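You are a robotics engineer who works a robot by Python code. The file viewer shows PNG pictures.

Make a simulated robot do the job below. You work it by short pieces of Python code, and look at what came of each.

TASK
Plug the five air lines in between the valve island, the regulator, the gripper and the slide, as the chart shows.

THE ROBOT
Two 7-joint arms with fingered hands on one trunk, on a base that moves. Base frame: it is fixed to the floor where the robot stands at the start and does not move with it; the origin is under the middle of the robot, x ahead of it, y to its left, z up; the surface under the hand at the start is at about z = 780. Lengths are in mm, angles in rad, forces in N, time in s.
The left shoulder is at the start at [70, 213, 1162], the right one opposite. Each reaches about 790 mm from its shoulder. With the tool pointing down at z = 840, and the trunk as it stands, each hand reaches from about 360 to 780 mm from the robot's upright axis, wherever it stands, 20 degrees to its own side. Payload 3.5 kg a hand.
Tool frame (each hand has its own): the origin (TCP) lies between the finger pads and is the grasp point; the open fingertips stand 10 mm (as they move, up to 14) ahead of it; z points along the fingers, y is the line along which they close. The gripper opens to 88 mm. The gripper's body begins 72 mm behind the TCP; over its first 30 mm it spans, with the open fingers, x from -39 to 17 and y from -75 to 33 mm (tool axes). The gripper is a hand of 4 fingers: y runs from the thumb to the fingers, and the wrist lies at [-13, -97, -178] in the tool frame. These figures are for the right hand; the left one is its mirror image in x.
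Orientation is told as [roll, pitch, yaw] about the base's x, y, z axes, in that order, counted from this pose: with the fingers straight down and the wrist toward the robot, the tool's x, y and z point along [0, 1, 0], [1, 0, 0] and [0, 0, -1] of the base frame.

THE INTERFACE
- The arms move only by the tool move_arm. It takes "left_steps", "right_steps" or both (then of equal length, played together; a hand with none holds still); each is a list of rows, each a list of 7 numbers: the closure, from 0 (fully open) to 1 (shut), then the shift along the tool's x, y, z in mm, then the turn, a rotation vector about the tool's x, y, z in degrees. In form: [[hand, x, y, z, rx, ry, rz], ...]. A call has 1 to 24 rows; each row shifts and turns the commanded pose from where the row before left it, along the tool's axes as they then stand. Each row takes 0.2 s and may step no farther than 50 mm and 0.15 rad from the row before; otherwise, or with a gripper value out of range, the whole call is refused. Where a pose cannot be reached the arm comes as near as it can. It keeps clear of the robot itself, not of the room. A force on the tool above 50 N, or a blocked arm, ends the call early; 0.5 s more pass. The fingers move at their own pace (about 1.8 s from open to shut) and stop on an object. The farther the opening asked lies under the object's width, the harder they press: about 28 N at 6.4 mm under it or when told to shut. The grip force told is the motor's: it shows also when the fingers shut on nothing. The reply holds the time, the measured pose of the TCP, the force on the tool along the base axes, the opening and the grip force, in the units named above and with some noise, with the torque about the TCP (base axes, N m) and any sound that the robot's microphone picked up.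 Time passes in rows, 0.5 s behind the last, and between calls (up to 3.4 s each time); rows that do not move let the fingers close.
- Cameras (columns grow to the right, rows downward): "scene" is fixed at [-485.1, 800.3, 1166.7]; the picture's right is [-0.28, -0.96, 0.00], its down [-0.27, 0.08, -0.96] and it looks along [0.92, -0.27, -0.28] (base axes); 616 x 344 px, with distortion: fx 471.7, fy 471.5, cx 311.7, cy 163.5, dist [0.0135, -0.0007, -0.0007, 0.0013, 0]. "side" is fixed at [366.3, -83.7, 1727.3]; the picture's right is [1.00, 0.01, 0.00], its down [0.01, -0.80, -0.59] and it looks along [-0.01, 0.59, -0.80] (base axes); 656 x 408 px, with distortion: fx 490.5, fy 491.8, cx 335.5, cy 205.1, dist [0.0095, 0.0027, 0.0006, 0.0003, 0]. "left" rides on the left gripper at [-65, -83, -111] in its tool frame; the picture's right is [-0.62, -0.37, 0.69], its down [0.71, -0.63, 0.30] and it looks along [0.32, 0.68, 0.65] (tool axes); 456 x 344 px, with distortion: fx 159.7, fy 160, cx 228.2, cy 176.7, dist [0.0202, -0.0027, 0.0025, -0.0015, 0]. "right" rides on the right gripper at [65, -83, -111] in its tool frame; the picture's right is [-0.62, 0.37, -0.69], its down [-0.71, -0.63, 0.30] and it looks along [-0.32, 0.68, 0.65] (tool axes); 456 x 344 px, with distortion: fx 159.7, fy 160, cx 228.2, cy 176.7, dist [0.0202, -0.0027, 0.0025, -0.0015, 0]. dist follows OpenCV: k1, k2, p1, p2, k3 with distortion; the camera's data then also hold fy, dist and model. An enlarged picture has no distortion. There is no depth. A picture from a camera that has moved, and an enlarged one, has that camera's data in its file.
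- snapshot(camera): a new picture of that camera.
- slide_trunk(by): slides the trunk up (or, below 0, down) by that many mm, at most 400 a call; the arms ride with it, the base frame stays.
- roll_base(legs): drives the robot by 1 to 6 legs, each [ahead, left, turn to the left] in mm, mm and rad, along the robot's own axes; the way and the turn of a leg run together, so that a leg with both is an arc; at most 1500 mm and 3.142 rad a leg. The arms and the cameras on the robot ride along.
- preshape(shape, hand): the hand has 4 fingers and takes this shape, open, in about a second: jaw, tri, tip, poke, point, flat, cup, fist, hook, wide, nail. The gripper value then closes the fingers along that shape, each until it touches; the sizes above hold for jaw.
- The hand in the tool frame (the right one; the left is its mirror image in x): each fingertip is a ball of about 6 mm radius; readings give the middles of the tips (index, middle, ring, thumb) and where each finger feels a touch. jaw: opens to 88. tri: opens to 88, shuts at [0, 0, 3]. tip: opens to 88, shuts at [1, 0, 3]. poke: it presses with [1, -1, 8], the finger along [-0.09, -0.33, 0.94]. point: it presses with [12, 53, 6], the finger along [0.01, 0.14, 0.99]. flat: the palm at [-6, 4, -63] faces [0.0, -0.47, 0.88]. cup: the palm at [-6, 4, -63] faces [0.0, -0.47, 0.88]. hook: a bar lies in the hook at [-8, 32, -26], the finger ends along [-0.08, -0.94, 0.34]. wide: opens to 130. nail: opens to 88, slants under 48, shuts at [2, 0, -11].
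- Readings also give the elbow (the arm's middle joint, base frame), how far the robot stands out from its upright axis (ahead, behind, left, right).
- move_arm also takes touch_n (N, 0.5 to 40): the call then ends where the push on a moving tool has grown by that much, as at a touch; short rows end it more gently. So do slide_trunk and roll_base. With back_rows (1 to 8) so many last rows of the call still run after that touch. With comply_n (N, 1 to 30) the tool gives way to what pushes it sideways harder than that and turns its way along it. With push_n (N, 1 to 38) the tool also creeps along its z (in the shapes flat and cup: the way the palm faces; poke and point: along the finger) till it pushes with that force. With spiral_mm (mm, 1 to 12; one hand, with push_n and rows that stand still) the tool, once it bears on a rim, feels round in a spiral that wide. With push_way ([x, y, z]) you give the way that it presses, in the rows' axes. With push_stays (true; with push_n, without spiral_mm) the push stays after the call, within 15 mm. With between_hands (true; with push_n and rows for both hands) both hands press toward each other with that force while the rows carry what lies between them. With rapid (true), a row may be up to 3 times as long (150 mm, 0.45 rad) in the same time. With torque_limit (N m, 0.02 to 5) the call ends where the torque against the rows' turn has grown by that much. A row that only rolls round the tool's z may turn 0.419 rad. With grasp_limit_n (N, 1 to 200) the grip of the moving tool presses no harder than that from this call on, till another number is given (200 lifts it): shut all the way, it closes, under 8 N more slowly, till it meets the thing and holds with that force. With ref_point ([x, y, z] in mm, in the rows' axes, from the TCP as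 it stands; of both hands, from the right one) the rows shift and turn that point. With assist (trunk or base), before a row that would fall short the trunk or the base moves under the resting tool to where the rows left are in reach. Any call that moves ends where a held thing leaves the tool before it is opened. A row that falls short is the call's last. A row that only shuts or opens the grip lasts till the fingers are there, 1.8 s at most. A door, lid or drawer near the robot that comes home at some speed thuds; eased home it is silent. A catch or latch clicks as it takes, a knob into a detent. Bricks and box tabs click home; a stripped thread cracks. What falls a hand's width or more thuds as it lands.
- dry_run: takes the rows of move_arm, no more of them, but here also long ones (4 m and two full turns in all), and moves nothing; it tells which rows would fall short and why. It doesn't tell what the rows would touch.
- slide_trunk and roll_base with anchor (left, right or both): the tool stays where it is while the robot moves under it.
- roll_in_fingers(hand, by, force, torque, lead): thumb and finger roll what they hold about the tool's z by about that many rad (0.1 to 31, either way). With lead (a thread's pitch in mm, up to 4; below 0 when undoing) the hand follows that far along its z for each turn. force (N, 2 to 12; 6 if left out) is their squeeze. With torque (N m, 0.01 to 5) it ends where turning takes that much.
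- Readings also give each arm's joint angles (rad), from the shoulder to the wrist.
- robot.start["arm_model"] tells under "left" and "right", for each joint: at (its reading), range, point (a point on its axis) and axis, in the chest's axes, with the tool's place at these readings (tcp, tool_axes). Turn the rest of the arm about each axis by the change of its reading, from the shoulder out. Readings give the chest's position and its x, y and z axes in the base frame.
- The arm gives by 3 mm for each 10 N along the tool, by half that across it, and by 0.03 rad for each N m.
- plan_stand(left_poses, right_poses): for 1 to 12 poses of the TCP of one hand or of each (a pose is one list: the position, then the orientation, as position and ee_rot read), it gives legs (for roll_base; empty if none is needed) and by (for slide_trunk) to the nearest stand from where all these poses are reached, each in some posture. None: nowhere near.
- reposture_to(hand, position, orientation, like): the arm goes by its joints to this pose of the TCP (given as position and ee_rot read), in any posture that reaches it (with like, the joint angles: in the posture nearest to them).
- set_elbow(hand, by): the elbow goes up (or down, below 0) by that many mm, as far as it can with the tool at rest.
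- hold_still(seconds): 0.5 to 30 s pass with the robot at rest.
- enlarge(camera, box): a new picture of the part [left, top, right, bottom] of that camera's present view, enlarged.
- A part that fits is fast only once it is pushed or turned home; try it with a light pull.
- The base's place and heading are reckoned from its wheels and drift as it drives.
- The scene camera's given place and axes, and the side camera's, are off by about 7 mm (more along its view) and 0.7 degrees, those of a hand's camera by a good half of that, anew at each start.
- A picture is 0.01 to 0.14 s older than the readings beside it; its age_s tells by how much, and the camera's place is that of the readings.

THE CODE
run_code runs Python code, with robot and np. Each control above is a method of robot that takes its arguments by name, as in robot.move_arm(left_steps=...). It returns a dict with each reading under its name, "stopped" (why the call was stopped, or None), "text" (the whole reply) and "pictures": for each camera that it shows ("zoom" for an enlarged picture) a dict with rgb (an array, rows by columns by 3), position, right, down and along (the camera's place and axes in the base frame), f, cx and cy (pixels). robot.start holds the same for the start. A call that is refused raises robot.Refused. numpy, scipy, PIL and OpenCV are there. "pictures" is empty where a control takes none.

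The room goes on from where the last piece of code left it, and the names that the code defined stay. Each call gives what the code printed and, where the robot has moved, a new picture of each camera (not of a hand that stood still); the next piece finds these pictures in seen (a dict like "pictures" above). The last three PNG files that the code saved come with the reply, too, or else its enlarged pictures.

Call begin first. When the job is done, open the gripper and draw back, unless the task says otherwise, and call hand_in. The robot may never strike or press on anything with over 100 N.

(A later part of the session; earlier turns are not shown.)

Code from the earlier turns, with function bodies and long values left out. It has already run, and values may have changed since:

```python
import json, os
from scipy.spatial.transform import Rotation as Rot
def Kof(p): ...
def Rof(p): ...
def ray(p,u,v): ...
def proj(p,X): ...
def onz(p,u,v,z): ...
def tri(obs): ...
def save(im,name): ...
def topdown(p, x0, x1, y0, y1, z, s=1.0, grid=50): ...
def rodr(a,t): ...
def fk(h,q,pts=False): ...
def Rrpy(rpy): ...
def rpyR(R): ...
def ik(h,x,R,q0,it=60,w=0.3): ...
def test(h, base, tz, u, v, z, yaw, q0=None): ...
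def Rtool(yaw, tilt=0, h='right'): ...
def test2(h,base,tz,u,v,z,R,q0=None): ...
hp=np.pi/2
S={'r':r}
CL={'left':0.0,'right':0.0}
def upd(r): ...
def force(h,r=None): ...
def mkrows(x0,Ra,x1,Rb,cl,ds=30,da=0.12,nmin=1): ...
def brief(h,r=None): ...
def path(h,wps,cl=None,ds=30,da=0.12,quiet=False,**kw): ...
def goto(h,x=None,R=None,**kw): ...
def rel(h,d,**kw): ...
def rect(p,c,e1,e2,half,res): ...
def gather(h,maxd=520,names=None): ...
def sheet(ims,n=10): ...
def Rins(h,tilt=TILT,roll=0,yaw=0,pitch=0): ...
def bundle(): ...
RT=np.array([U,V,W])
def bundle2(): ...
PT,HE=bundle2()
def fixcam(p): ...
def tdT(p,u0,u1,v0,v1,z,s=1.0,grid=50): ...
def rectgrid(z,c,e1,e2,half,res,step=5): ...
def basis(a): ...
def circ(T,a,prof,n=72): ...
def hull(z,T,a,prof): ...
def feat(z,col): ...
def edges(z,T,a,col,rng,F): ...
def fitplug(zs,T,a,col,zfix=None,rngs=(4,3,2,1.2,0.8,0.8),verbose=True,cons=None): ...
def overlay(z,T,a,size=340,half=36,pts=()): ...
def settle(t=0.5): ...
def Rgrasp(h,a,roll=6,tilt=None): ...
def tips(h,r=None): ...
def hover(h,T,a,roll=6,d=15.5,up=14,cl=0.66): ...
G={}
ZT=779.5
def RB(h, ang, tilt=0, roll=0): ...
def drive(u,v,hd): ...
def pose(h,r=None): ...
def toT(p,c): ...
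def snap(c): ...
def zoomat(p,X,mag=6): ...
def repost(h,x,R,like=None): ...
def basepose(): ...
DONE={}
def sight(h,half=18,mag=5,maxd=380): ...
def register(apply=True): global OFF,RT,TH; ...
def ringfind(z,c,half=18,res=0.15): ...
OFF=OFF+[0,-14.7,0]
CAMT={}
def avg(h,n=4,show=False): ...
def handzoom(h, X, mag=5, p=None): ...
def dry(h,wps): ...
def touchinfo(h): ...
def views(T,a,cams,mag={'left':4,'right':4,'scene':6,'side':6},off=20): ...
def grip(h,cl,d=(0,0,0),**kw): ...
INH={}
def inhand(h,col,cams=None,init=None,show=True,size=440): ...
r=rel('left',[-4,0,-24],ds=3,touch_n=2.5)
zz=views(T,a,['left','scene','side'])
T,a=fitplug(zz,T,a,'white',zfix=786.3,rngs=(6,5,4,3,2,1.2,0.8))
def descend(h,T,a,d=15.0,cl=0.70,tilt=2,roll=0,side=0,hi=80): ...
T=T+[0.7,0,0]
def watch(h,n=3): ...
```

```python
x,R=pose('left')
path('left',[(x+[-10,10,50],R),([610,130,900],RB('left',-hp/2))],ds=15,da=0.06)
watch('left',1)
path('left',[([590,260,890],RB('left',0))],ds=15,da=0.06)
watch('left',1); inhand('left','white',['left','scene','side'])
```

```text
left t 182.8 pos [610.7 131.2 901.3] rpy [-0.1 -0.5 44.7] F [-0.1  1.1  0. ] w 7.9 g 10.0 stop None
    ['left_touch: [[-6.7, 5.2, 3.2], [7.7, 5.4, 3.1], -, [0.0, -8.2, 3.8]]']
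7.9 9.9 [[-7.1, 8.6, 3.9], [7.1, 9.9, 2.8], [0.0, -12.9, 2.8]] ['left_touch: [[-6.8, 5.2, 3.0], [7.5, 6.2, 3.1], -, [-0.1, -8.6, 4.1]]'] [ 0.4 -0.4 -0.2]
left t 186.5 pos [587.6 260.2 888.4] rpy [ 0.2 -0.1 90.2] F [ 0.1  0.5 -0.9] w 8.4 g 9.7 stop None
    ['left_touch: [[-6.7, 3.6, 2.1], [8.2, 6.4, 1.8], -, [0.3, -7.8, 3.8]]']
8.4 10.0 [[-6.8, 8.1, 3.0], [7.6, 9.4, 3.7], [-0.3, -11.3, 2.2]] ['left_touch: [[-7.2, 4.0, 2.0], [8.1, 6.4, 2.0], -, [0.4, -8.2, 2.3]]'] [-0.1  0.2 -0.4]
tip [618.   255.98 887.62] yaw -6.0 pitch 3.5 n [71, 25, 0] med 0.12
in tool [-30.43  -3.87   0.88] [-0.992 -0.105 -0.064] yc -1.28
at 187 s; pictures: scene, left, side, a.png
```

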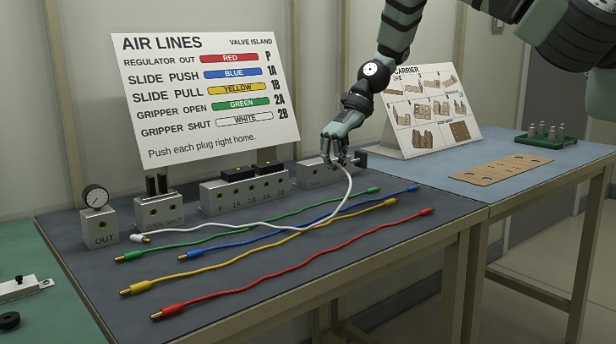

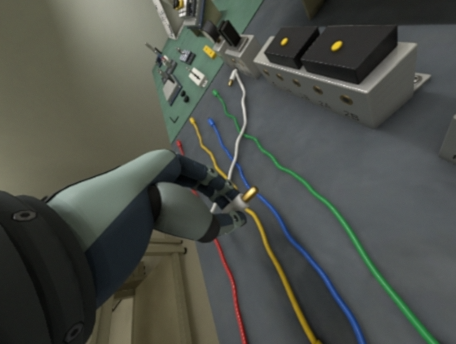

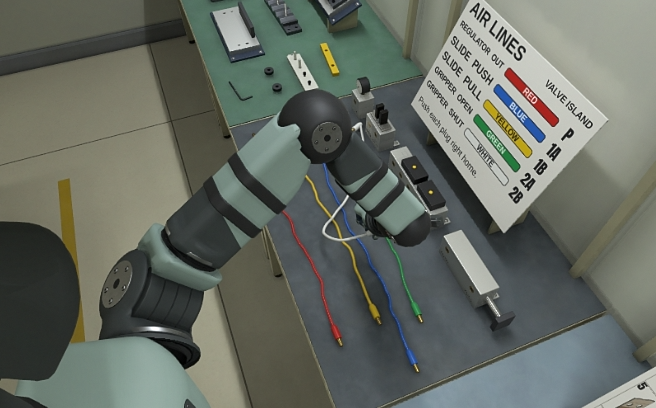

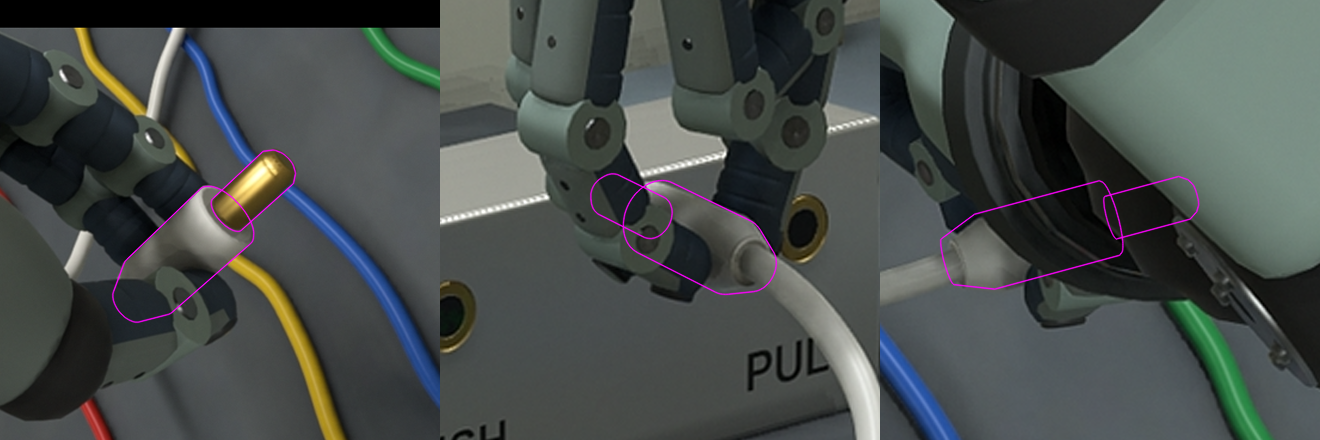

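```python
def aimpose(h,port,gap,roll=0,dv=0,dz=0):
    Tl,al=INH[h]; R=RB(h,0,0,0); a=R@al; ax=np.cross(a,[1,0,0]); 
    R=rodr([1,0,0],np.radians(roll)*(1 if h=='left' else -1))@Rot.from_rotvec(ax/np.linalg.norm(ax)*np.arcsin(np.linalg.norm(ax))).as_matrix()@R
    return PT[port]+[-gap,dv,dz]-R@Tl,R
def report(h,port):
    x,R=pose(h); T=x+R@INH[h][0]; a=R@INH[h][1]; print('tip-port',(T-PT[port]).round(2),'yaw %.1f pitch %.1f'%(np.degrees(np.arctan2(a[1],a[0])),np.degrees(np.arcsin(a[2]))))
x,R=aimpose('left','2B',12); print(x,np.degrees(rpyR(R)))
path('left',[(x+[-35,0,10],R),(x,R)],ds=10,da=0.05); settle(); goto('left',x,R); settle()
T,a=inhand('left','white',['left','scene','side']); report('left','2B'); watch('left',1)
```

```text
[695.063 300.304 826.381] [ 3.686 -0.195 96.043]
left t 190.6 pos [695.5 300.6 826.2] rpy [ 3.5 -0.1 96.2] F [-0.   0.2 -0.4] w 9.0 g 9.8 stop None
    ['left_touch: [[-7.6, 5.1, 2.6], [8.5, 4.2, 1.6], -, [0.2, -7.4, 2.9]]']
left t 191.7 pos [695.2 300.2 826.7] rpy [ 3.9 -0.4 95.8] F [ 0.4 -0.7 -0.6] w 9.0 g 9.9 stop None
    ['left_touch: [[-6.9, 5.3, 2.9], [7.6, 5.6, 2.4], -, [-0.4, -8.1, 3.0]]']
tip [726.04 299.59 822.78] yaw 1.4 pitch -0.8 n [65, 20, 0] med 0.16
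in tool [-30.36  -3.14   1.7 ] [-0.995 -0.08  -0.052] yc -1.2
tip-port [-11.57  -0.07  -0.76] yaw 1.4 pitch -0.8
9.0 10.3 [[-6.8, 8.1, 3.0], [8.1, 9.7, 3.7], [-0.3, -11.3, 2.2]] ['left_touch: [[-7.0, 5.2, 3.1], [7.8, 4.9, 1.6], -, [0.0, -7.7, 3.3]]'] [ 0.1 -0.6 -0.5]
at 193 s; pictures: scene, left, side, a.png
```

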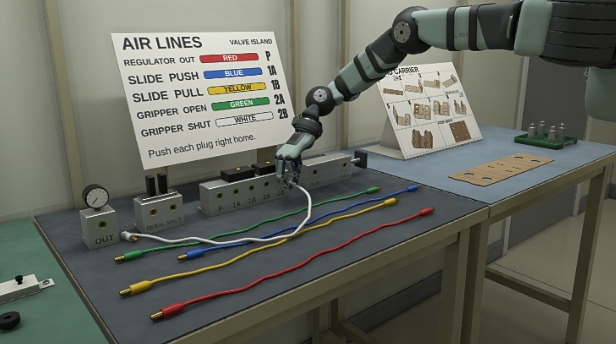

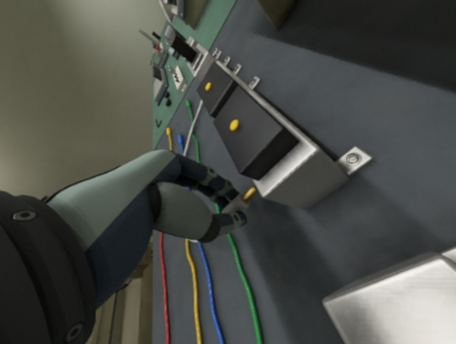

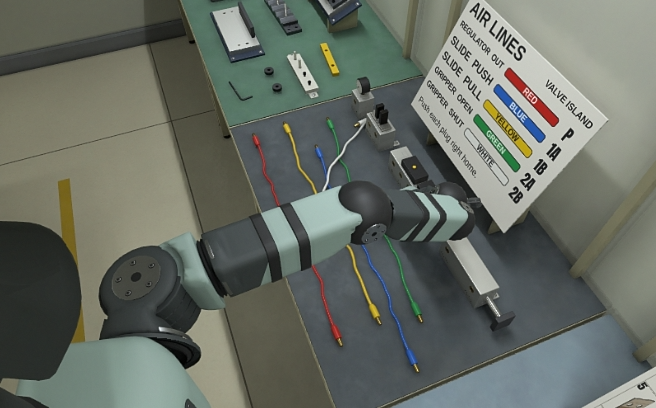

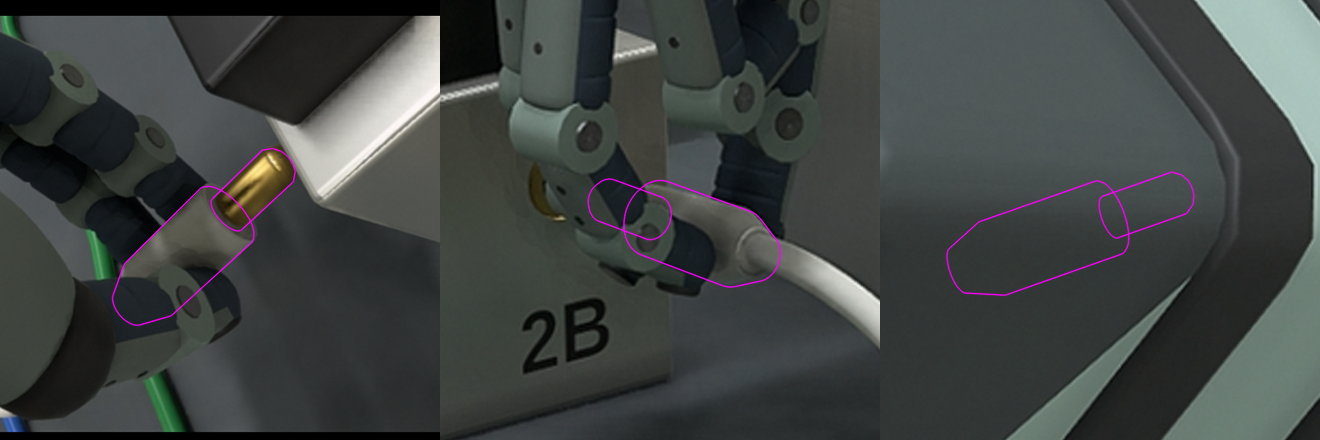

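```python
def camat(h,x,R):
    p=dict(robot.start['pictures'][h]); p['position']=x+R@CAMT[h][0]; A=R@CAMT[h][1]; p['right'],p['down'],p['along']=A.T; return p
b=basepose(); print(b, RT@S['r']['left_elbow']+OFF, S['r']['left_joint angles'])
for x,rpy in [([560,-20,900],[0,0,0.5]),([600,-60,880],[0,0,0.5]),([620,-40,880],[0,-0.3,0.6]),([600,0,880],[0.3,-0.3,0.7]),([640,-60,900],[0.4,-0.3,0.7]),([600,30,880],[0.3,-0.3,0.9])]:
    x=np.array(x,float); R=Rrpy(rpy); p=camat('right',x,R); q,e,m,P=test2('right',b,0,*x,R,[2,0.3,0.3,1.5,0.5,0,0])
    print(x,rpy,p['position'].round(),proj(p,PT['2B']).round(),proj(p,PT['PUSH']).round(),round(e),round(m,2))
```

```text
[ 74.06  -70.151  -0.255] [ 492.505  139.417 1159.986] [1.682, 0.328, 0.028, 0.829, 0.969, -0.66, 0.89]
[560. -20. 900.] [0, 0, 0.5] [ 455.   -3. 1013.] [[197.  47.]] [[215.  91.]] 0 0.27
[600. -60. 880.] [0, 0, 0.5] [495. -43. 993.] [[180.  11.]] [[200.  61.]] 0 0.33
[620. -40. 880.] [0, -0.3, 0.6] [490. -50. 963.] [[164.  64.]] [[182. 102.]] 0 0.44
[600.   0. 880.] [0.3, -0.3, 0.7] [491. -53. 977.] [[195. 119.]] [[212. 145.]] 0 0.42
[640. -60. 900.] [0.4, -0.3, 0.7] [ 539. -123.  999.] [[174. 118.]] [[188. 139.]] 0 0.46
[600.  30. 880.] [0.3, -0.3, 0.9] [504. -44. 977.] [[220. 138.]] [[233. 165.]] 0 0.31
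at 193 s; pictures: none, as the robot has not moved
```

```python
Rw=Rrpy([0.15,-0.3,0.6])
dry('right',[([520,-300,950],Rw),([610,-60,880],Rw)])
path('right',[([520,-300,950],Rw),([610,-60,880],Rw)],ds=20,da=0.08,touch_n=8); settle()
def shiftcam(z,port):
    X,sc,vis=ringfind(z,PT[port],half=15); print('ring',z['cam'],(X-PT[port]).round(2),round(sc,2))
    if sc<0.8: return z
    d0=X-z['position']; d1=PT[port]-z['position']; d0/=np.linalg.norm(d0); d1/=np.linalg.norm(d1); M=Rot.from_rotvec(np.cross(d0,d1)).as_matrix(); q=dict(z)
    for k in('right','down','along'): q[k]=M@z[k]
    return q
def measure(h,col,port,cams,size=440,ref=None):
    x,R=pose(h); T=x+R@INH[h][0]; a=R@INH[h][1]
    zz=[zoomat(snap(c),T-a*15,4 if c==h else 6) for c in cams]
    zz=[shiftcam(z,ref or port) if z['cam']!=h else z for z in zz]
    T,a=fitplug(zz,T,a,col,rngs=(3,2,1.2,0.8,0.8)); INH[h]=(R.T@(T-x),R.T@a); print('in tool',INH[h][0].round(2),INH[h][1].round(3)); report(h,port)
    save(np.hstack([overlay(z,T,a,size,40,[PT[port]]) for z in zz]),'a.png'); return zz
zz=measure('left','white','2B',['left','right','scene'])
```

```text
every row is in reach
right t 215.5 pos [609.9 -58.7 879.9] rpy [  8.7 -16.8  34.4] F [-0.6 -0.2  0.5] w 25.0 g 0.1 stop None
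    ['left_touch: [[-7.5, 4.7, 3.2], [7.1, 6.2, 2.0], -, [-0.4, -8.4, 2.5]]']
ring right [ 0.   -0.45  0.63] 0.94
ring scene [0.   1.69 1.3 ] 0.2
tip [730.19 303.89 819.67] yaw 2.4 pitch -2.6 n [47, 61, 4] med 0.07
in tool [-34.14   0.37   3.47] [-0.998 -0.062 -0.021]
tip-port [-7.43  4.23 -3.87] yaw 2.4 pitch -2.6
at 216 s; pictures: scene, right, side, a.png
```

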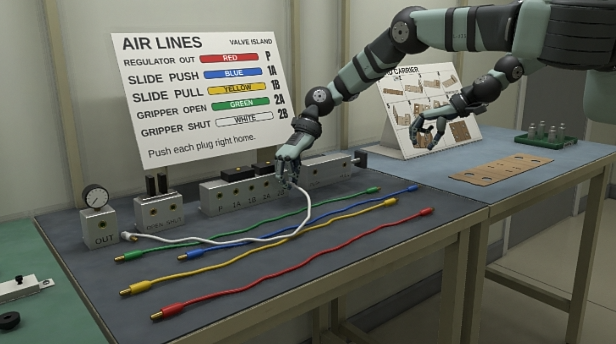

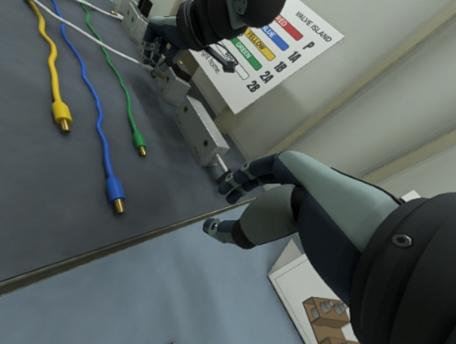

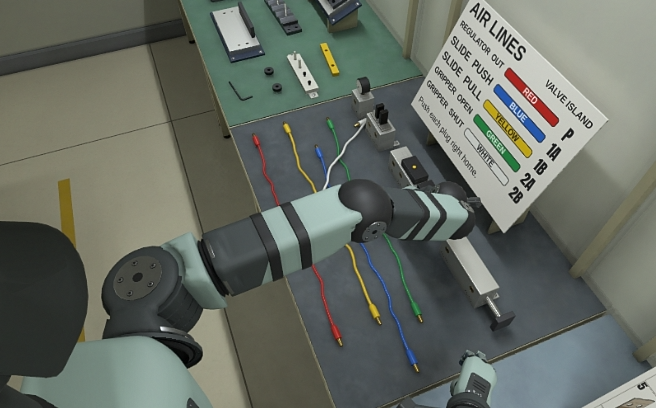

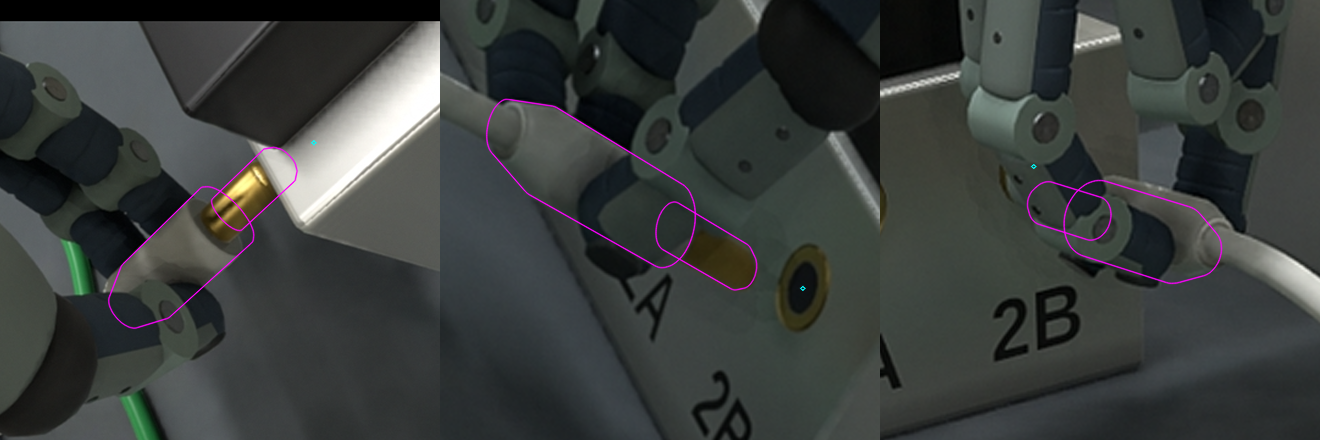

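```python
INH['left']=(np.array([-30.36,-3.14,1.7]),np.array([-0.995,-0.08,-0.052]))
x,R=pose('left'); brief('left'); T=x+R@INH['left'][0]; a=R@INH['left'][1]; a/=np.linalg.norm(a)
save(np.hstack([overlay(z,T,a,440,30,[PT['2B']]) for z in zz]),'a.png')
for z in zz[:2]:
    print(z['position'],(T-z['position'])/np.linalg.norm(T-z['position'])); fitplug([z],T,a,'white',rngs=(2,1.2,0.8))
```

```text
left t 216.0 pos [696.6 300.  825.4] rpy [ 3.8 -0.2 95.9] F [ 0.5 -0.1 -0.9] w 8.6 g 10.4 stop None
    ['left_touch: [[-7.3, 4.5, 3.1], [7.6, 6.0, 2.4], -, [-0.1, -7.6, 2.9]]']
[779.065 225.436 931.107] [-0.366  0.524 -0.769]
tip [723.32 304.82 817.96] yaw 0.4 pitch -1.2 n [69] med 0.09
[488.829 -84.708 970.507] [ 0.5    0.808 -0.312]
tip [750.04 335.23 806.89] yaw -5.3 pitch -2.0 n [71] med 0.12
at 216 s; pictures: a.png
```

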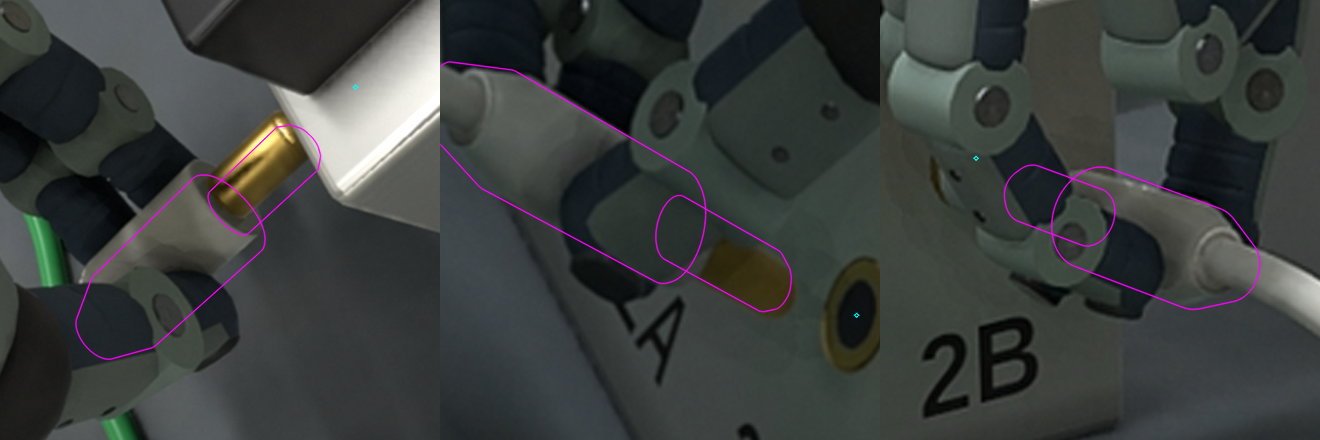

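```python
rel('left',[-12,0,0],ds=6,quiet=True); settle(); brief('left')
def measure(h,col,port,cams,size=440,ref=None,rngs=(4,3,2,1.2,0.8,0.8)):
    x,R=pose(h); T=x+R@INH[h][0]; a=R@INH[h][1]; a/=np.linalg.norm(a)
    zz=[zoomat(snap(c),T-a*12,4 if c==h else 6) for c in cams]
    zz=[shiftcam(z,ref or port) if z['cam']!=h else z for z in zz]
    ft=np.array(S['r'][h+'_fingertips']); yc=((ft[0,1]+ft[1,1])/2+ft[3,1])/2
    def cons(TT,aa):
        t=R.T@(TT-x); al=R.T@aa; c=t-al*(t[0]/al[0]); return [(c[1]-yc)*0.1]*20+[(c[2]-3.5)*0.05]*20
    T,a=fitplug(zz,T,a,col,rngs=rngs,cons=cons); INH[h]=(R.T@(T-x),R.T@a); print('in tool',INH[h][0].round(2),INH[h][1].round(3),'yc',round(yc,1)); report(h,port)
    save(np.hstack([overlay(z,T,a,size,40,[PT[port]]) for z in zz]),'a.png'); return zz
zz=measure('left','white','2B',['left','right','scene'])
r=robot.snapshot(camera='left'); print([k for k in r]); x,R=pose('left'); p=toT(r['pictures']['left'],'left'); print(R.T@(p['position']-x),R.T@Rof(p).T)
```

```text
left t 218.1 pos [682.5 299.2 826.3] rpy [ 3.8 -0.2 96. ] F [ 0.   0.  -0.4] w 8.6 g 10.0 stop None
    ['left_touch: [[-6.2, 5.0, 3.2], [6.8, 6.0, 2.3], -, [0.3, -8.0, 2.5]]']
ring right [ 0.   -0.43  0.78] 0.95
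ring scene [ 0.    0.29 -0.01] 0.65
tip [715.62 300.89 821.39] yaw 3.6 pitch -2.9 n [56, 64, 19] med 0.05
in tool [-33.32  -1.81   2.7 ] [-0.999 -0.043 -0.016] yc -1.1
tip-port [-21.99   1.24  -2.15] yaw 3.6 pitch -2.9
['stopped', 'text', 'taken', 'pictures']
[ -66.707  -82.789 -110.689] [[-0.619  0.715  0.324]
 [-0.369 -0.629  0.684]
 [ 0.693  0.304  0.653]]
at 218 s; pictures: scene, left, side, a.png
```

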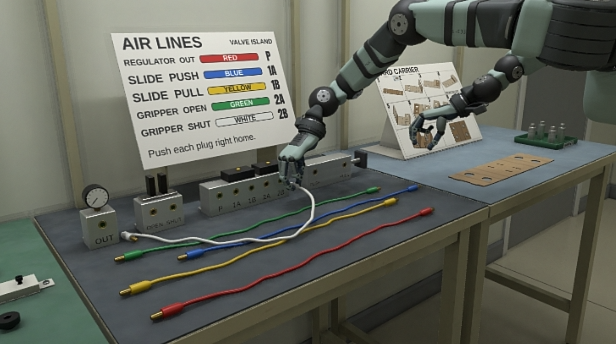

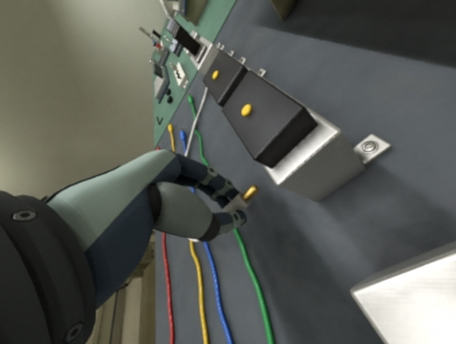

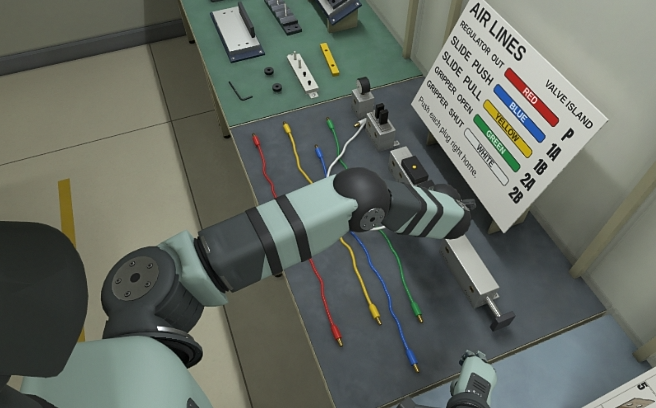

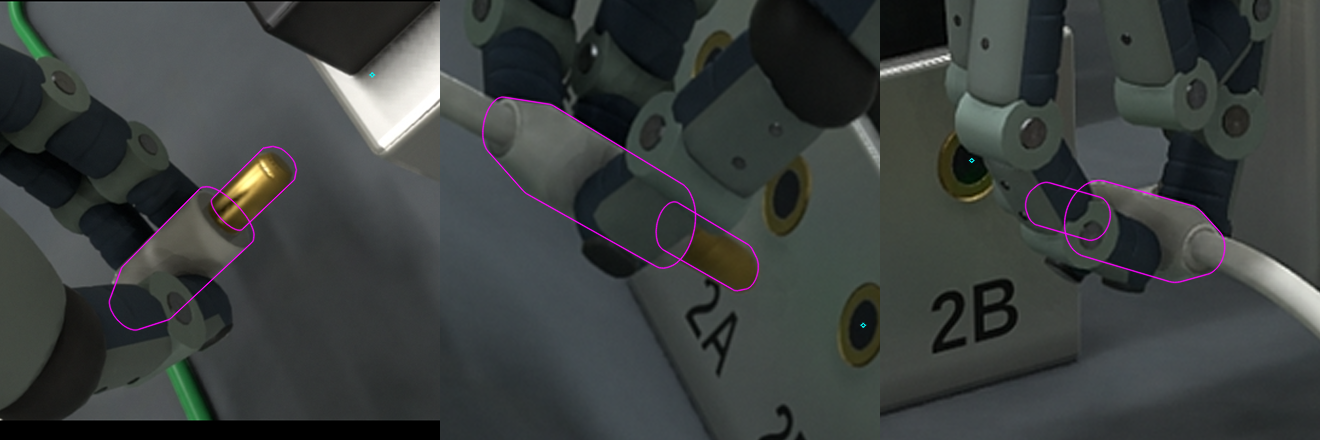

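```python
def correct(h,port,gap,off=None,ang=None,gain=1.0):
    x,R=pose(h); T=x+R@INH[h][0]; a=R@INH[h][1]; a/=np.linalg.norm(a)
    if off is not None: T=PT[port]+off
    if ang is not None: a=rodr([0,0,1],np.radians(ang[0]))@rodr([0,1,0],-np.radians(ang[1]))@np.array([1,0,0.])
    M=Rot.from_rotvec(np.cross(a,[1,0,0])*gain).as_matrix(); T1=PT[port]+[-gap,0,0]
    return goto(h,T1+M@(x-T),M@R,ds=6,da=0.03)
def campos(h): 
    p=toT(robot.snapshot(camera=h)['pictures'][h],h); return p['position']
def feed(h,du,n,ds=1.5,dv=0,dz=0):
    c0=campos(h); r=rel(h,[du,dv,dz],ds=ds,touch_n=n); print('moved',(campos(h)-c0).round(2),[l for l in r['text'].split('\n') if 'sound' in l.lower() or 'click' in l.lower()]); return r
correct('left','2B',6,off=np.array([-22.5,0.6,-1.7]),ang=(2.5,-2)); settle()
C0=campos('left')
feed('left',14,3)
def look(h,port,cams,size=440,half=35):
    ims=[]
    for c in cams:
        X=PT[port]+[-12,0,0]; z=zoomat(snap(c),X,4 if c==h else 6); ims.append(overlay(z,PT[port]+[16,0,0],np.array([1.,0,0]),size,half))
    save(np.hstack(ims),'a.png')
look('left','2B',['left','right','scene'])
```

```text
left t 219.0 pos [699.8 300.8 827.8] rpy [ 1.9  0.1 93.7] F [ 0.8 -0.2 -0.8] w 8.6 g 10.0 stop None
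    ['left_touch: [[-7.2, 5.3, 2.9], [6.6, 5.1, 1.3], -, [0.1, -8.4, 3.4]]']
left t 222.2 pos [711.7 300.4 826.6] rpy [ 2.   0.1 93.5] F [-2.  -1.1  0.3] w 10.2 g 9.7 stop stopped in row 10 (left hand): the force on the tool changed by as much as was asked; the commanded pose now lies on the row's line, as far along as the tool got
    ['left_touch: [[-6.8, 5.2, 1.8], [8.0, 7.2, 1.3], -, [0.5, -6.7, 3.2]]']
moved [11.9  -0.77  0.4 ] []
at 222 s; pictures: scene, left, side, a.png
```

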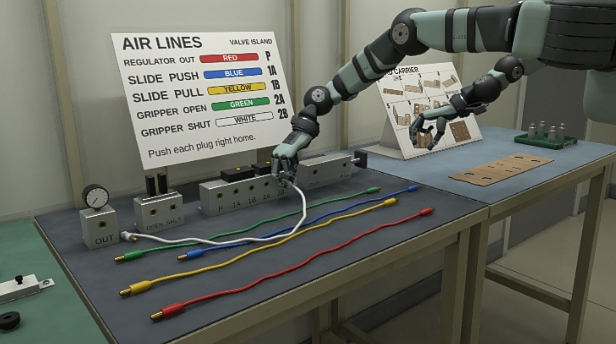

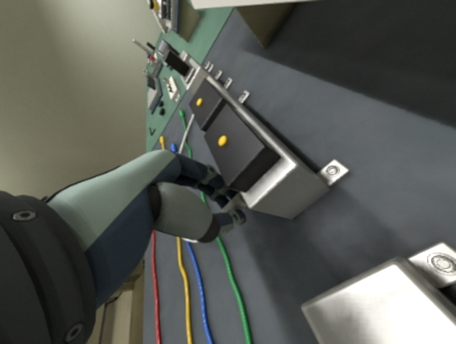

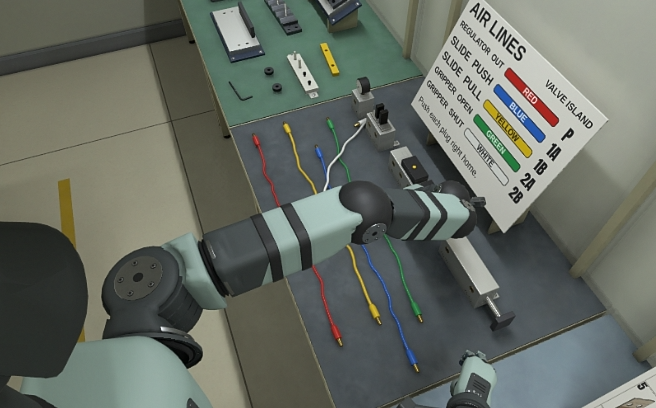

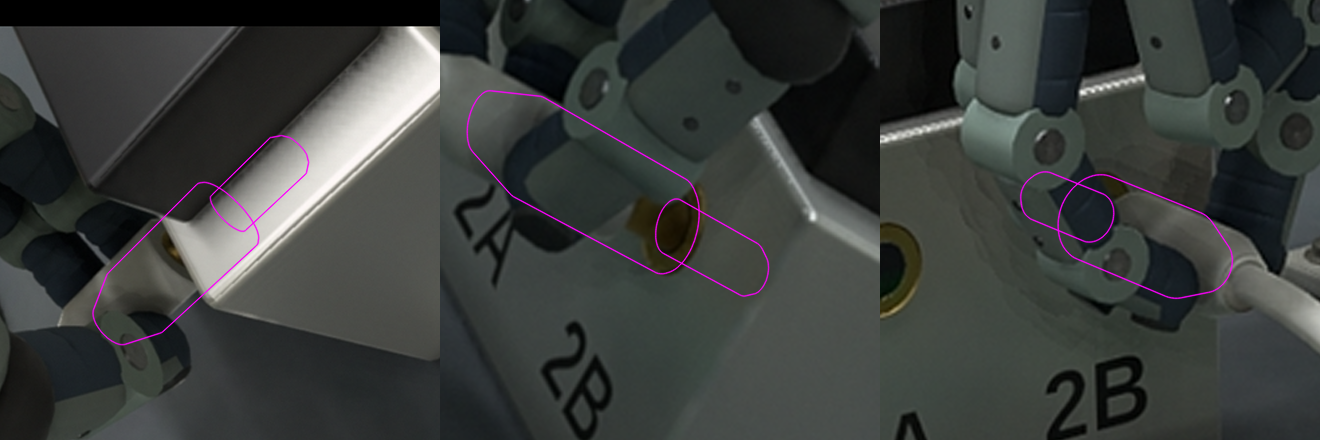

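```python
r=feed('left',13,7,ds=1.0); print('total',(campos('left')-C0).round(2)); print(r['text'][-600:]); watch('left',1)
look('left','2B',['left','right','scene'])
```

```text
left t 224.9 pos [717.6 300.5 825.8] rpy [ 2.1 -0.1 93.7] F [-4.2 -1.6  0. ] w 10.1 g 9.8 stop stopped in row 11 (left hand): the force on the tool changed by as much as was asked; the commanded pose now lies on the row's line, as far along as the tool got
    ['left_touch: [[-6.7, 5.3, 1.8], [8.3, 7.0, 2.1], -, [0.0, -6.7, 3.3]]']
moved [ 6.31  0.93 -2.6 ] []
total [18.21  0.16 -2.2 ]
-19.6, 3.7]]
right_joint angles: [1.696, 0.12, 1.0, 1.555, 0.143, 0.267, -1.021]
right_elbow: [492.1, -185.2, 1177.0]
left joints allow a turn about the tool's z of: [2.443, -0.349]
trunk travel left (down, up): [-719.0, 121.0]
robot x, y, heading: [91.4, -22.5, 0.16]
stands out: [649.0, 265.0, 563.0, 291.0]
chest position: [95.8, -22.2, 1154.8]
chest axes: [[0.9867, 0.1623, -0.0034], [-0.1623, 0.9867, -0.0009], [0.0032, 0.0014, 1.0]]
stopped in row 11 (left hand): the force on the tool changed by as much as was asked; the commanded pose now lies on the row's line, as far along as the tool got
10.1 9.8 [[-7.0, 9.0, 3.5], [7.7, 10.4, 3.2], [0.2, -10.6, 1.7]] ['left_touch: [[-7.2, 5.5, 1.9], [8.0, 6.8, 2.2], -, [-0.2, -5.8, 2.6]]'] [-4.8 -1.7 -1. ]
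at 225 s; pictures: scene, left, side, a.png
```

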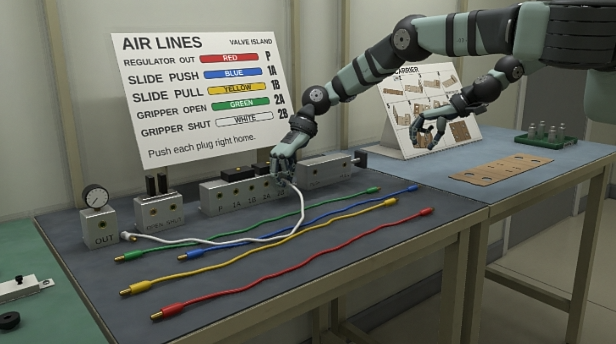

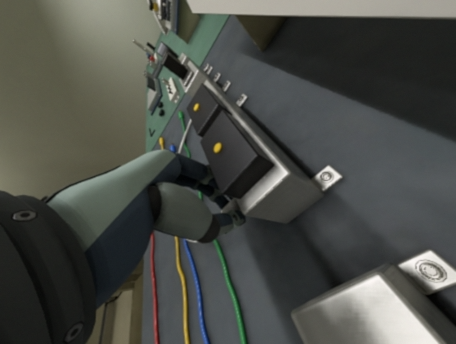

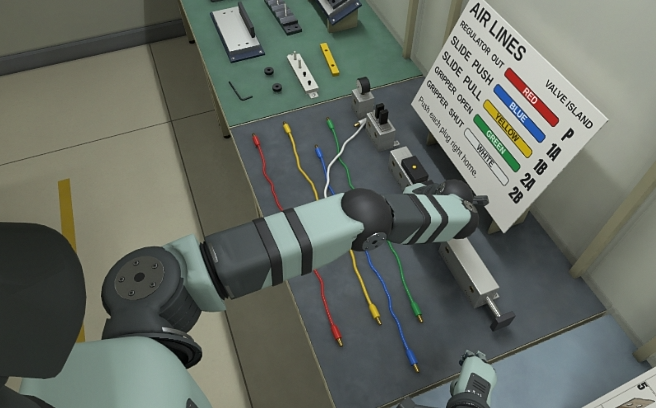

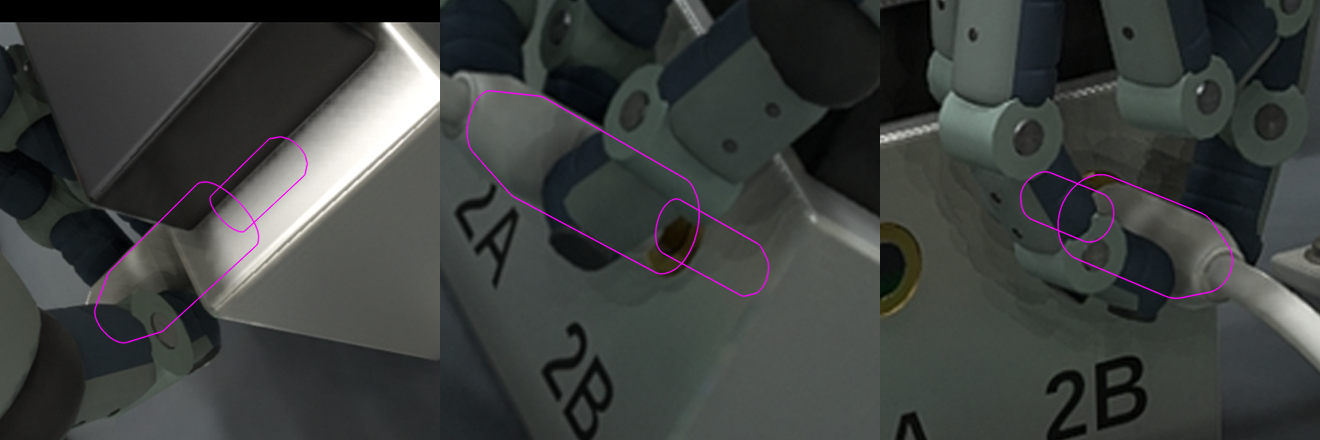

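```python
grip('left',1.0,grasp_limit_n=16)
r=feed('left',8,14,ds=0.8); print('total',(campos('left')-C0).round(2)); print([l for l in r['text'].split('\n') if ':' not in l[:30] or 'sound' in l]); watch('left',1)
look('left','2B',['left','right','scene'])
```

```text
left t 226.1 pos [717.1 300.9 826.9] rpy [ 2.1 -0.1 93.7] F [-6.3 -0.2  0.2] w 7.3 g 16.3 stop None
    ['left_touch: [[-6.4, 4.5, 2.4], [7.0, 6.4, 2.1], -, [-0.2, -8.0, 3.1]]']
[[-6.2, 7.7, 3.2], [6.3, 10.9, 3.0], [21.3, -4.4, -55.1], [0.7, -10.9, 1.9]] ['left_touch: [[-6.4, 4.5, 2.4], [7.0, 6.4, 2.1], -, [-0.2, -8.0, 3.1]]']
left t 228.5 pos [721.8 302.6 827.4] rpy [ 2.4 -0.1 93.9] F [-13.6  -2.    0.6] w 7.4 g 15.9 stop None
    ['left_touch: [[-6.8, 5.4, 2.6], [8.7, 5.9, 1.8], -, [2.2, -8.1, 3.8]]']
moved [ 4.91  1.22 -0.5 ] []
total [22.47  0.15 -1.9 ]
["left joints allow a turn about the tool's z of: [2.443, -0.175]"]
7.4 15.8 [[-6.2, 7.7, 3.2], [7.7, 9.8, 3.2], [2.0, -11.5, 1.7]] ['left_touch: [[-7.3, 4.9, 3.2], [8.9, 6.2, 1.7], -, [2.0, -7.9, 3.5]]'] [-14.5  -1.9   0.5]
at 229 s; pictures: scene, left, side, a.png
```

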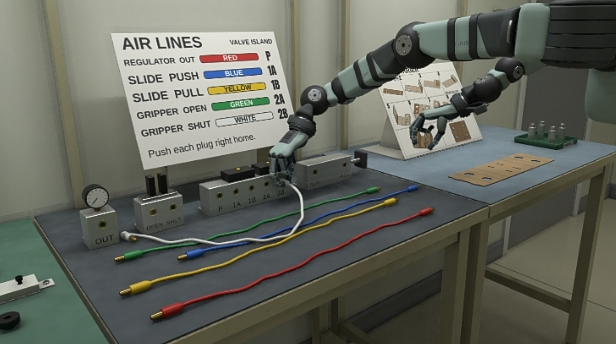

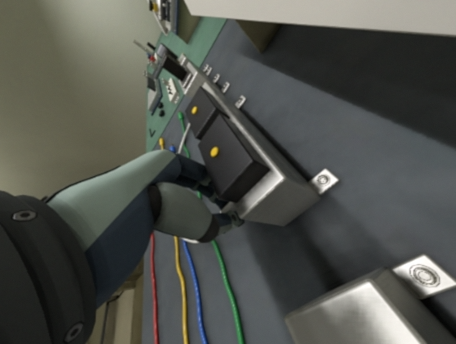

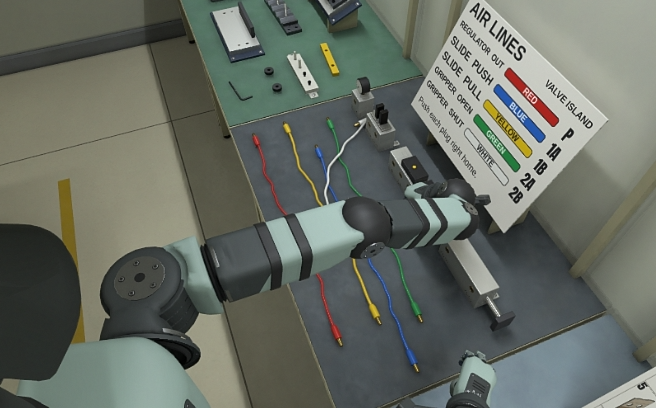

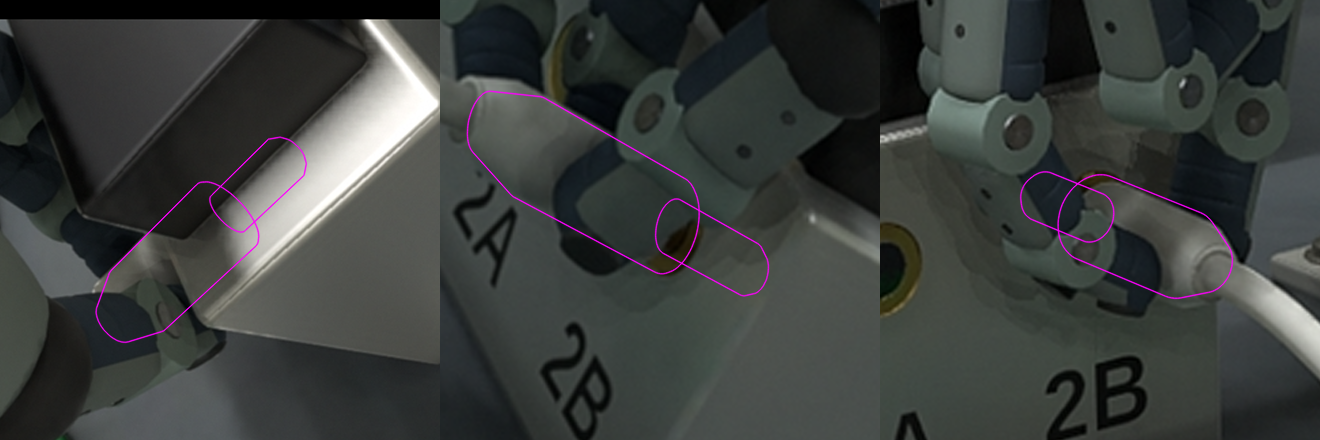

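```python
def notes(r): print([l for l in r['text'].split('\n') if not any(l.startswith(k) for k in('left_','right_','time','trunk','robot x','stands','chest','left joints','right joints'))])
grip('left',1.0,grasp_limit_n=21); notes(S['r'])
r=feed('left',4,10,ds=0.7); print('total',(campos('left')-C0).round(2)); notes(r); watch('left',1)
look('left','2B',['left','right','scene'])
```

```text
left t 229.8 pos [721.9 301.9 826.4] rpy [ 2.2  0.  93.9] F [-10.5  -1.5   0.4] w 6.6 g 21.0 stop None
    ['left_touch: [[-6.3, 4.1, 2.9], [6.8, 5.3, 1.9], -, [-0.2, -8.2, 3.2]]', 'heard: snap']
[[-6.2, 7.7, 3.2], [6.2, 8.5, 3.1], [21.3, -4.4, -55.1], [1.1, -10.9, 2.0]] ['left_touch: [[-6.3, 4.1, 2.9], [6.8, 5.3, 1.9], -, [-0.2, -8.2, 3.2]]']
['heard: snap']
left t 231.3 pos [724.9 301.6 827.5] rpy [ 2.3 -0.1 94.2] F [-16.4  -1.2   1.6] w 6.4 g 20.9 stop None
    ['left_touch: [[-5.8, 3.8, 3.9], [4.8, 5.3, 2.1], -, [1.3, -8.3, 3.6]]']
moved [ 2.09  0.28 -1.1 ] []
total [25.73  0.35 -2.8 ]
[]
6.2 20.8 [[-6.3, 6.7, 2.7], [4.8, 8.2, 2.3], [1.1, -10.9, 2.0]] ['left_touch: [[-5.9, 3.9, 3.5], [4.5, 4.7, 1.6], -, [1.1, -7.1, 2.3]]'] [-16.6  -1.7   1.4]
at 232 s; pictures: scene, side, a.png
```

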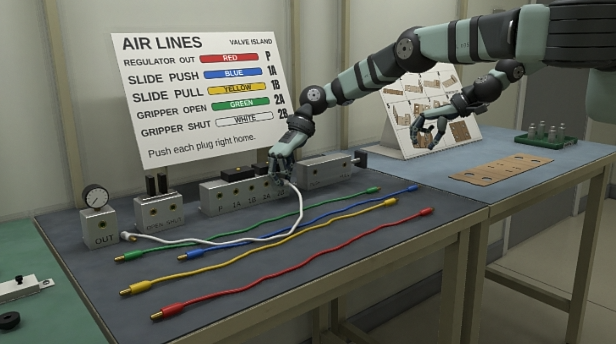

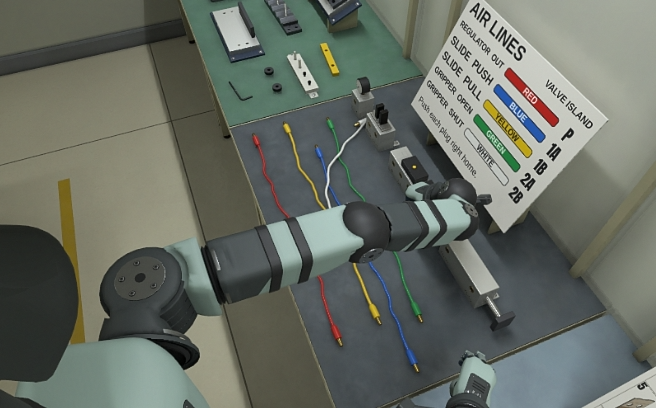

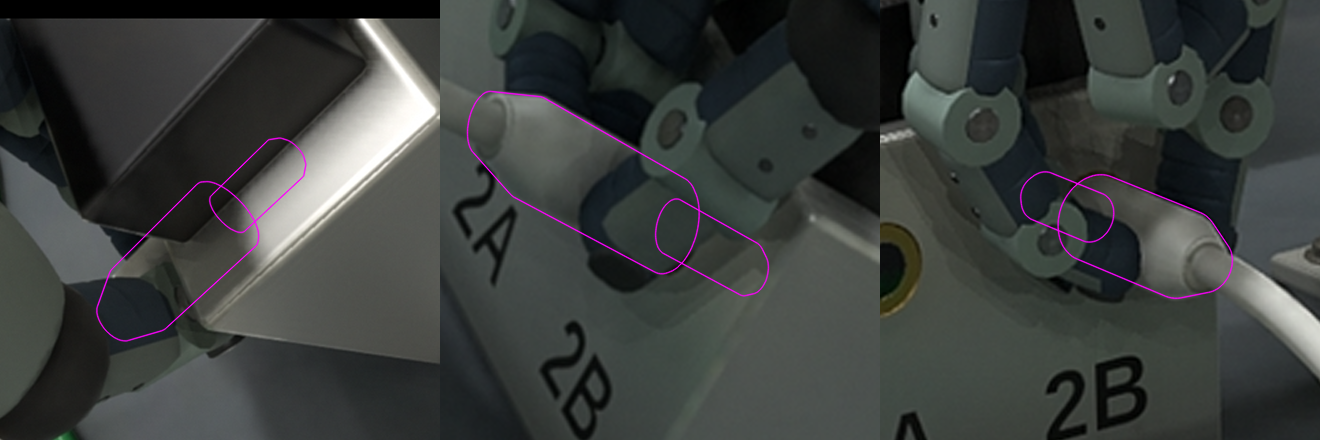

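```python
def pulltest(h,target=3.5):
    for i in range(10):
        f=force(h)[0]
        if f>target: break
        rel(h,[-min(4,max(0.8,(target+0.5-f)*0.35)),0,0],ds=1.5,quiet=True); notes(S['r']) if 'heard' in S['r']['text'] else None
        r=settle(); print('pull',force(h).round(1),pose(h)[0].round(1))
pulltest('left')
look('left','2B',['left','right','scene']); os.replace('a.png','b.png')
rel('left',[1.2,0,0],quiet=True)
grip('left',0.73)
rel('left',[-3,0,8],ds=4,quiet=True); rel('left',[-25,0,50],ds=10)
DONE['2B']='white'
look('left','2B',['right','scene','side'])
```

```text
pull [-7.7 -1.4  1.1] [725.1 301.5 827.3]
pull [ 3.2 -0.5  1.2] [724.5 299.1 826.7]
pull [ 3.2 -0.5  1.2] [723.5 300.8 827.4]
pull [4.4 0.5 0.2] [723.5 300.8 827.4]
left t 238.6 pos [722.3 299.3 826.9] rpy [ 1.9 -0.1 93.5] F [-0.2  0.3  0. ] w 24.7 g 0.1 stop None
    ['left_touch: [[-15.7, 26.9, -18.8], -, -, -]']
[[-7.0, 18.6, 4.7], [6.3, 18.2, 3.9], [20.9, -5.7, -47.3], [0.2, -18.3, 1.4]] ['left_touch: [[-15.7, 26.9, -18.8], -, -, -]']
left t 241.9 pos [693.1 300.7 883.6] rpy [ 1.9  0.1 93.5] F [-1.  -0.4 -0.7] w 24.7 g 0.1 stop None
at 242 s; pictures: scene, left, side, b.png, a.png
```

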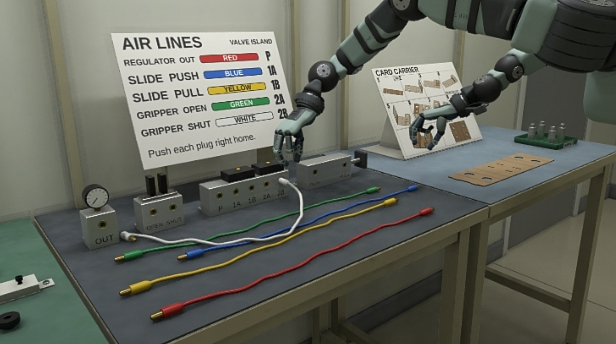

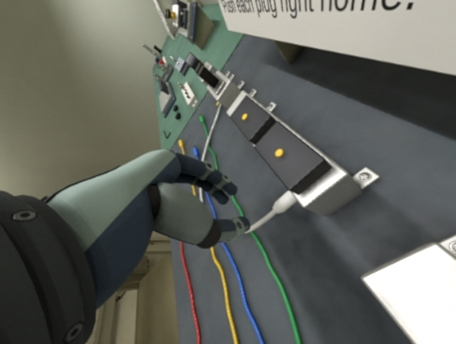

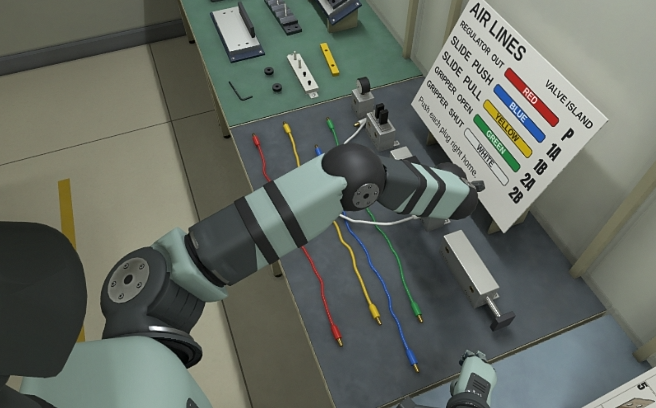

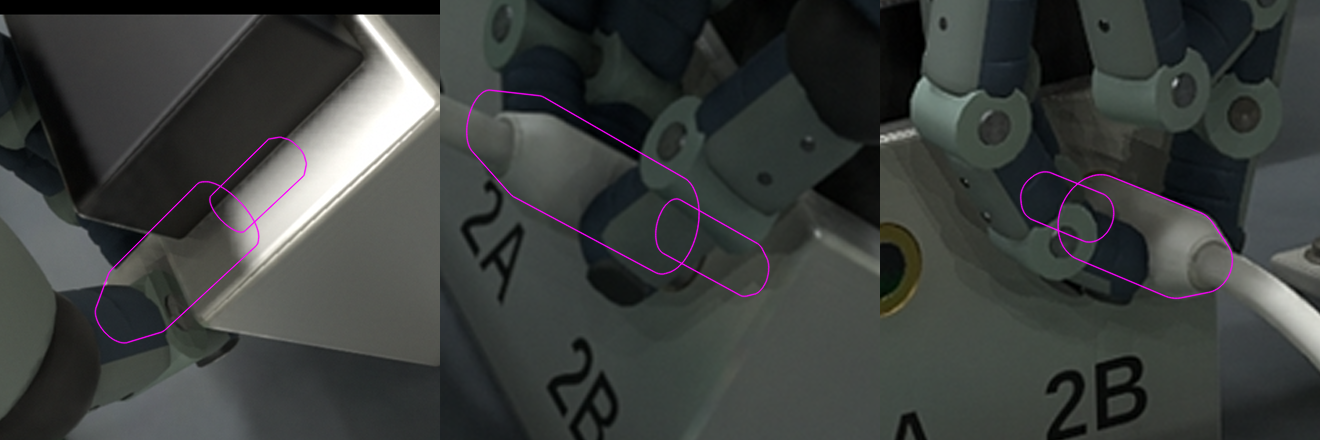

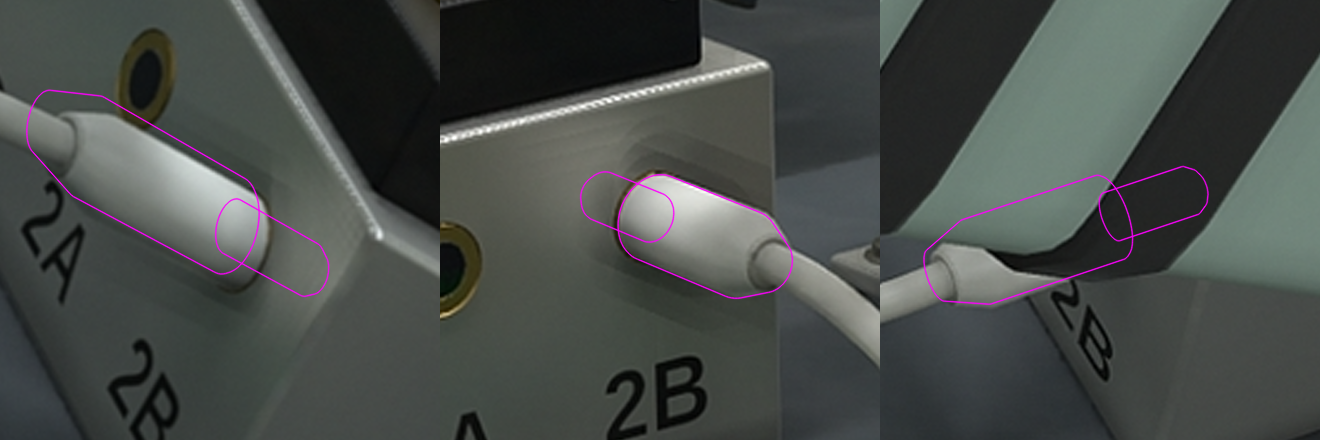

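```python
rel('right',[-30,-110,40],ds=20,quiet=True)
path('left',[([650,260,900],RB('left',-0.5)),([610,150,870],RB('left',-hp))],ds=25,da=0.1,cl=0.7); settle()
def findplug(h,T,a,col,cams=('scene','side'),rngs=(6,5,4,3,2,1.2,0.8),zfix=786.3):
    T=np.array(T,float); a=np.array(a,float); a/=np.linalg.norm(a); zz=views(T,a,[h]+list(cams))
    T1,a1=fitplug(zz[:1],T,a,col,zfix=zfix,rngs=rngs)
    if cams: fitplug(zz[1:],T1,a1,col,zfix=zfix,rngs=(3,2,1.2,0.8))
    save(np.hstack([overlay(z,T1,a1,400,40) for z in zz]),'a.png'); return T1,a1
T,a=findplug('left',[623,78,786.3],[0,-1,0],'green')
def tmap(name='m.png',cam='side'):
    z=fixcam(toT(robot.enlarge(camera=cam,box=[220,60,620,400] if cam=='side' else [20,130,500,344])['pictures']['zoom'],cam)); save(topdown(z,380,800,-60,800,ZT+7,1.2),name)
tmap()
```

```text
left t 248.4 pos [610.6 151.  870.9] rpy [-0.2 -0.2  0.1] F [-1.   1.2  1.1] w 26.9 g 0.0 stop None
tip [622.32  80.4  786.16] yaw -93.5 pitch 0.3 n [93] med 0.08
tip [622.8   80.08 786.06] yaw -93.2 pitch 0.7 n [84, 140] med 0.14
at 249 s; pictures: scene, right, left, side, a.png, m.png
```

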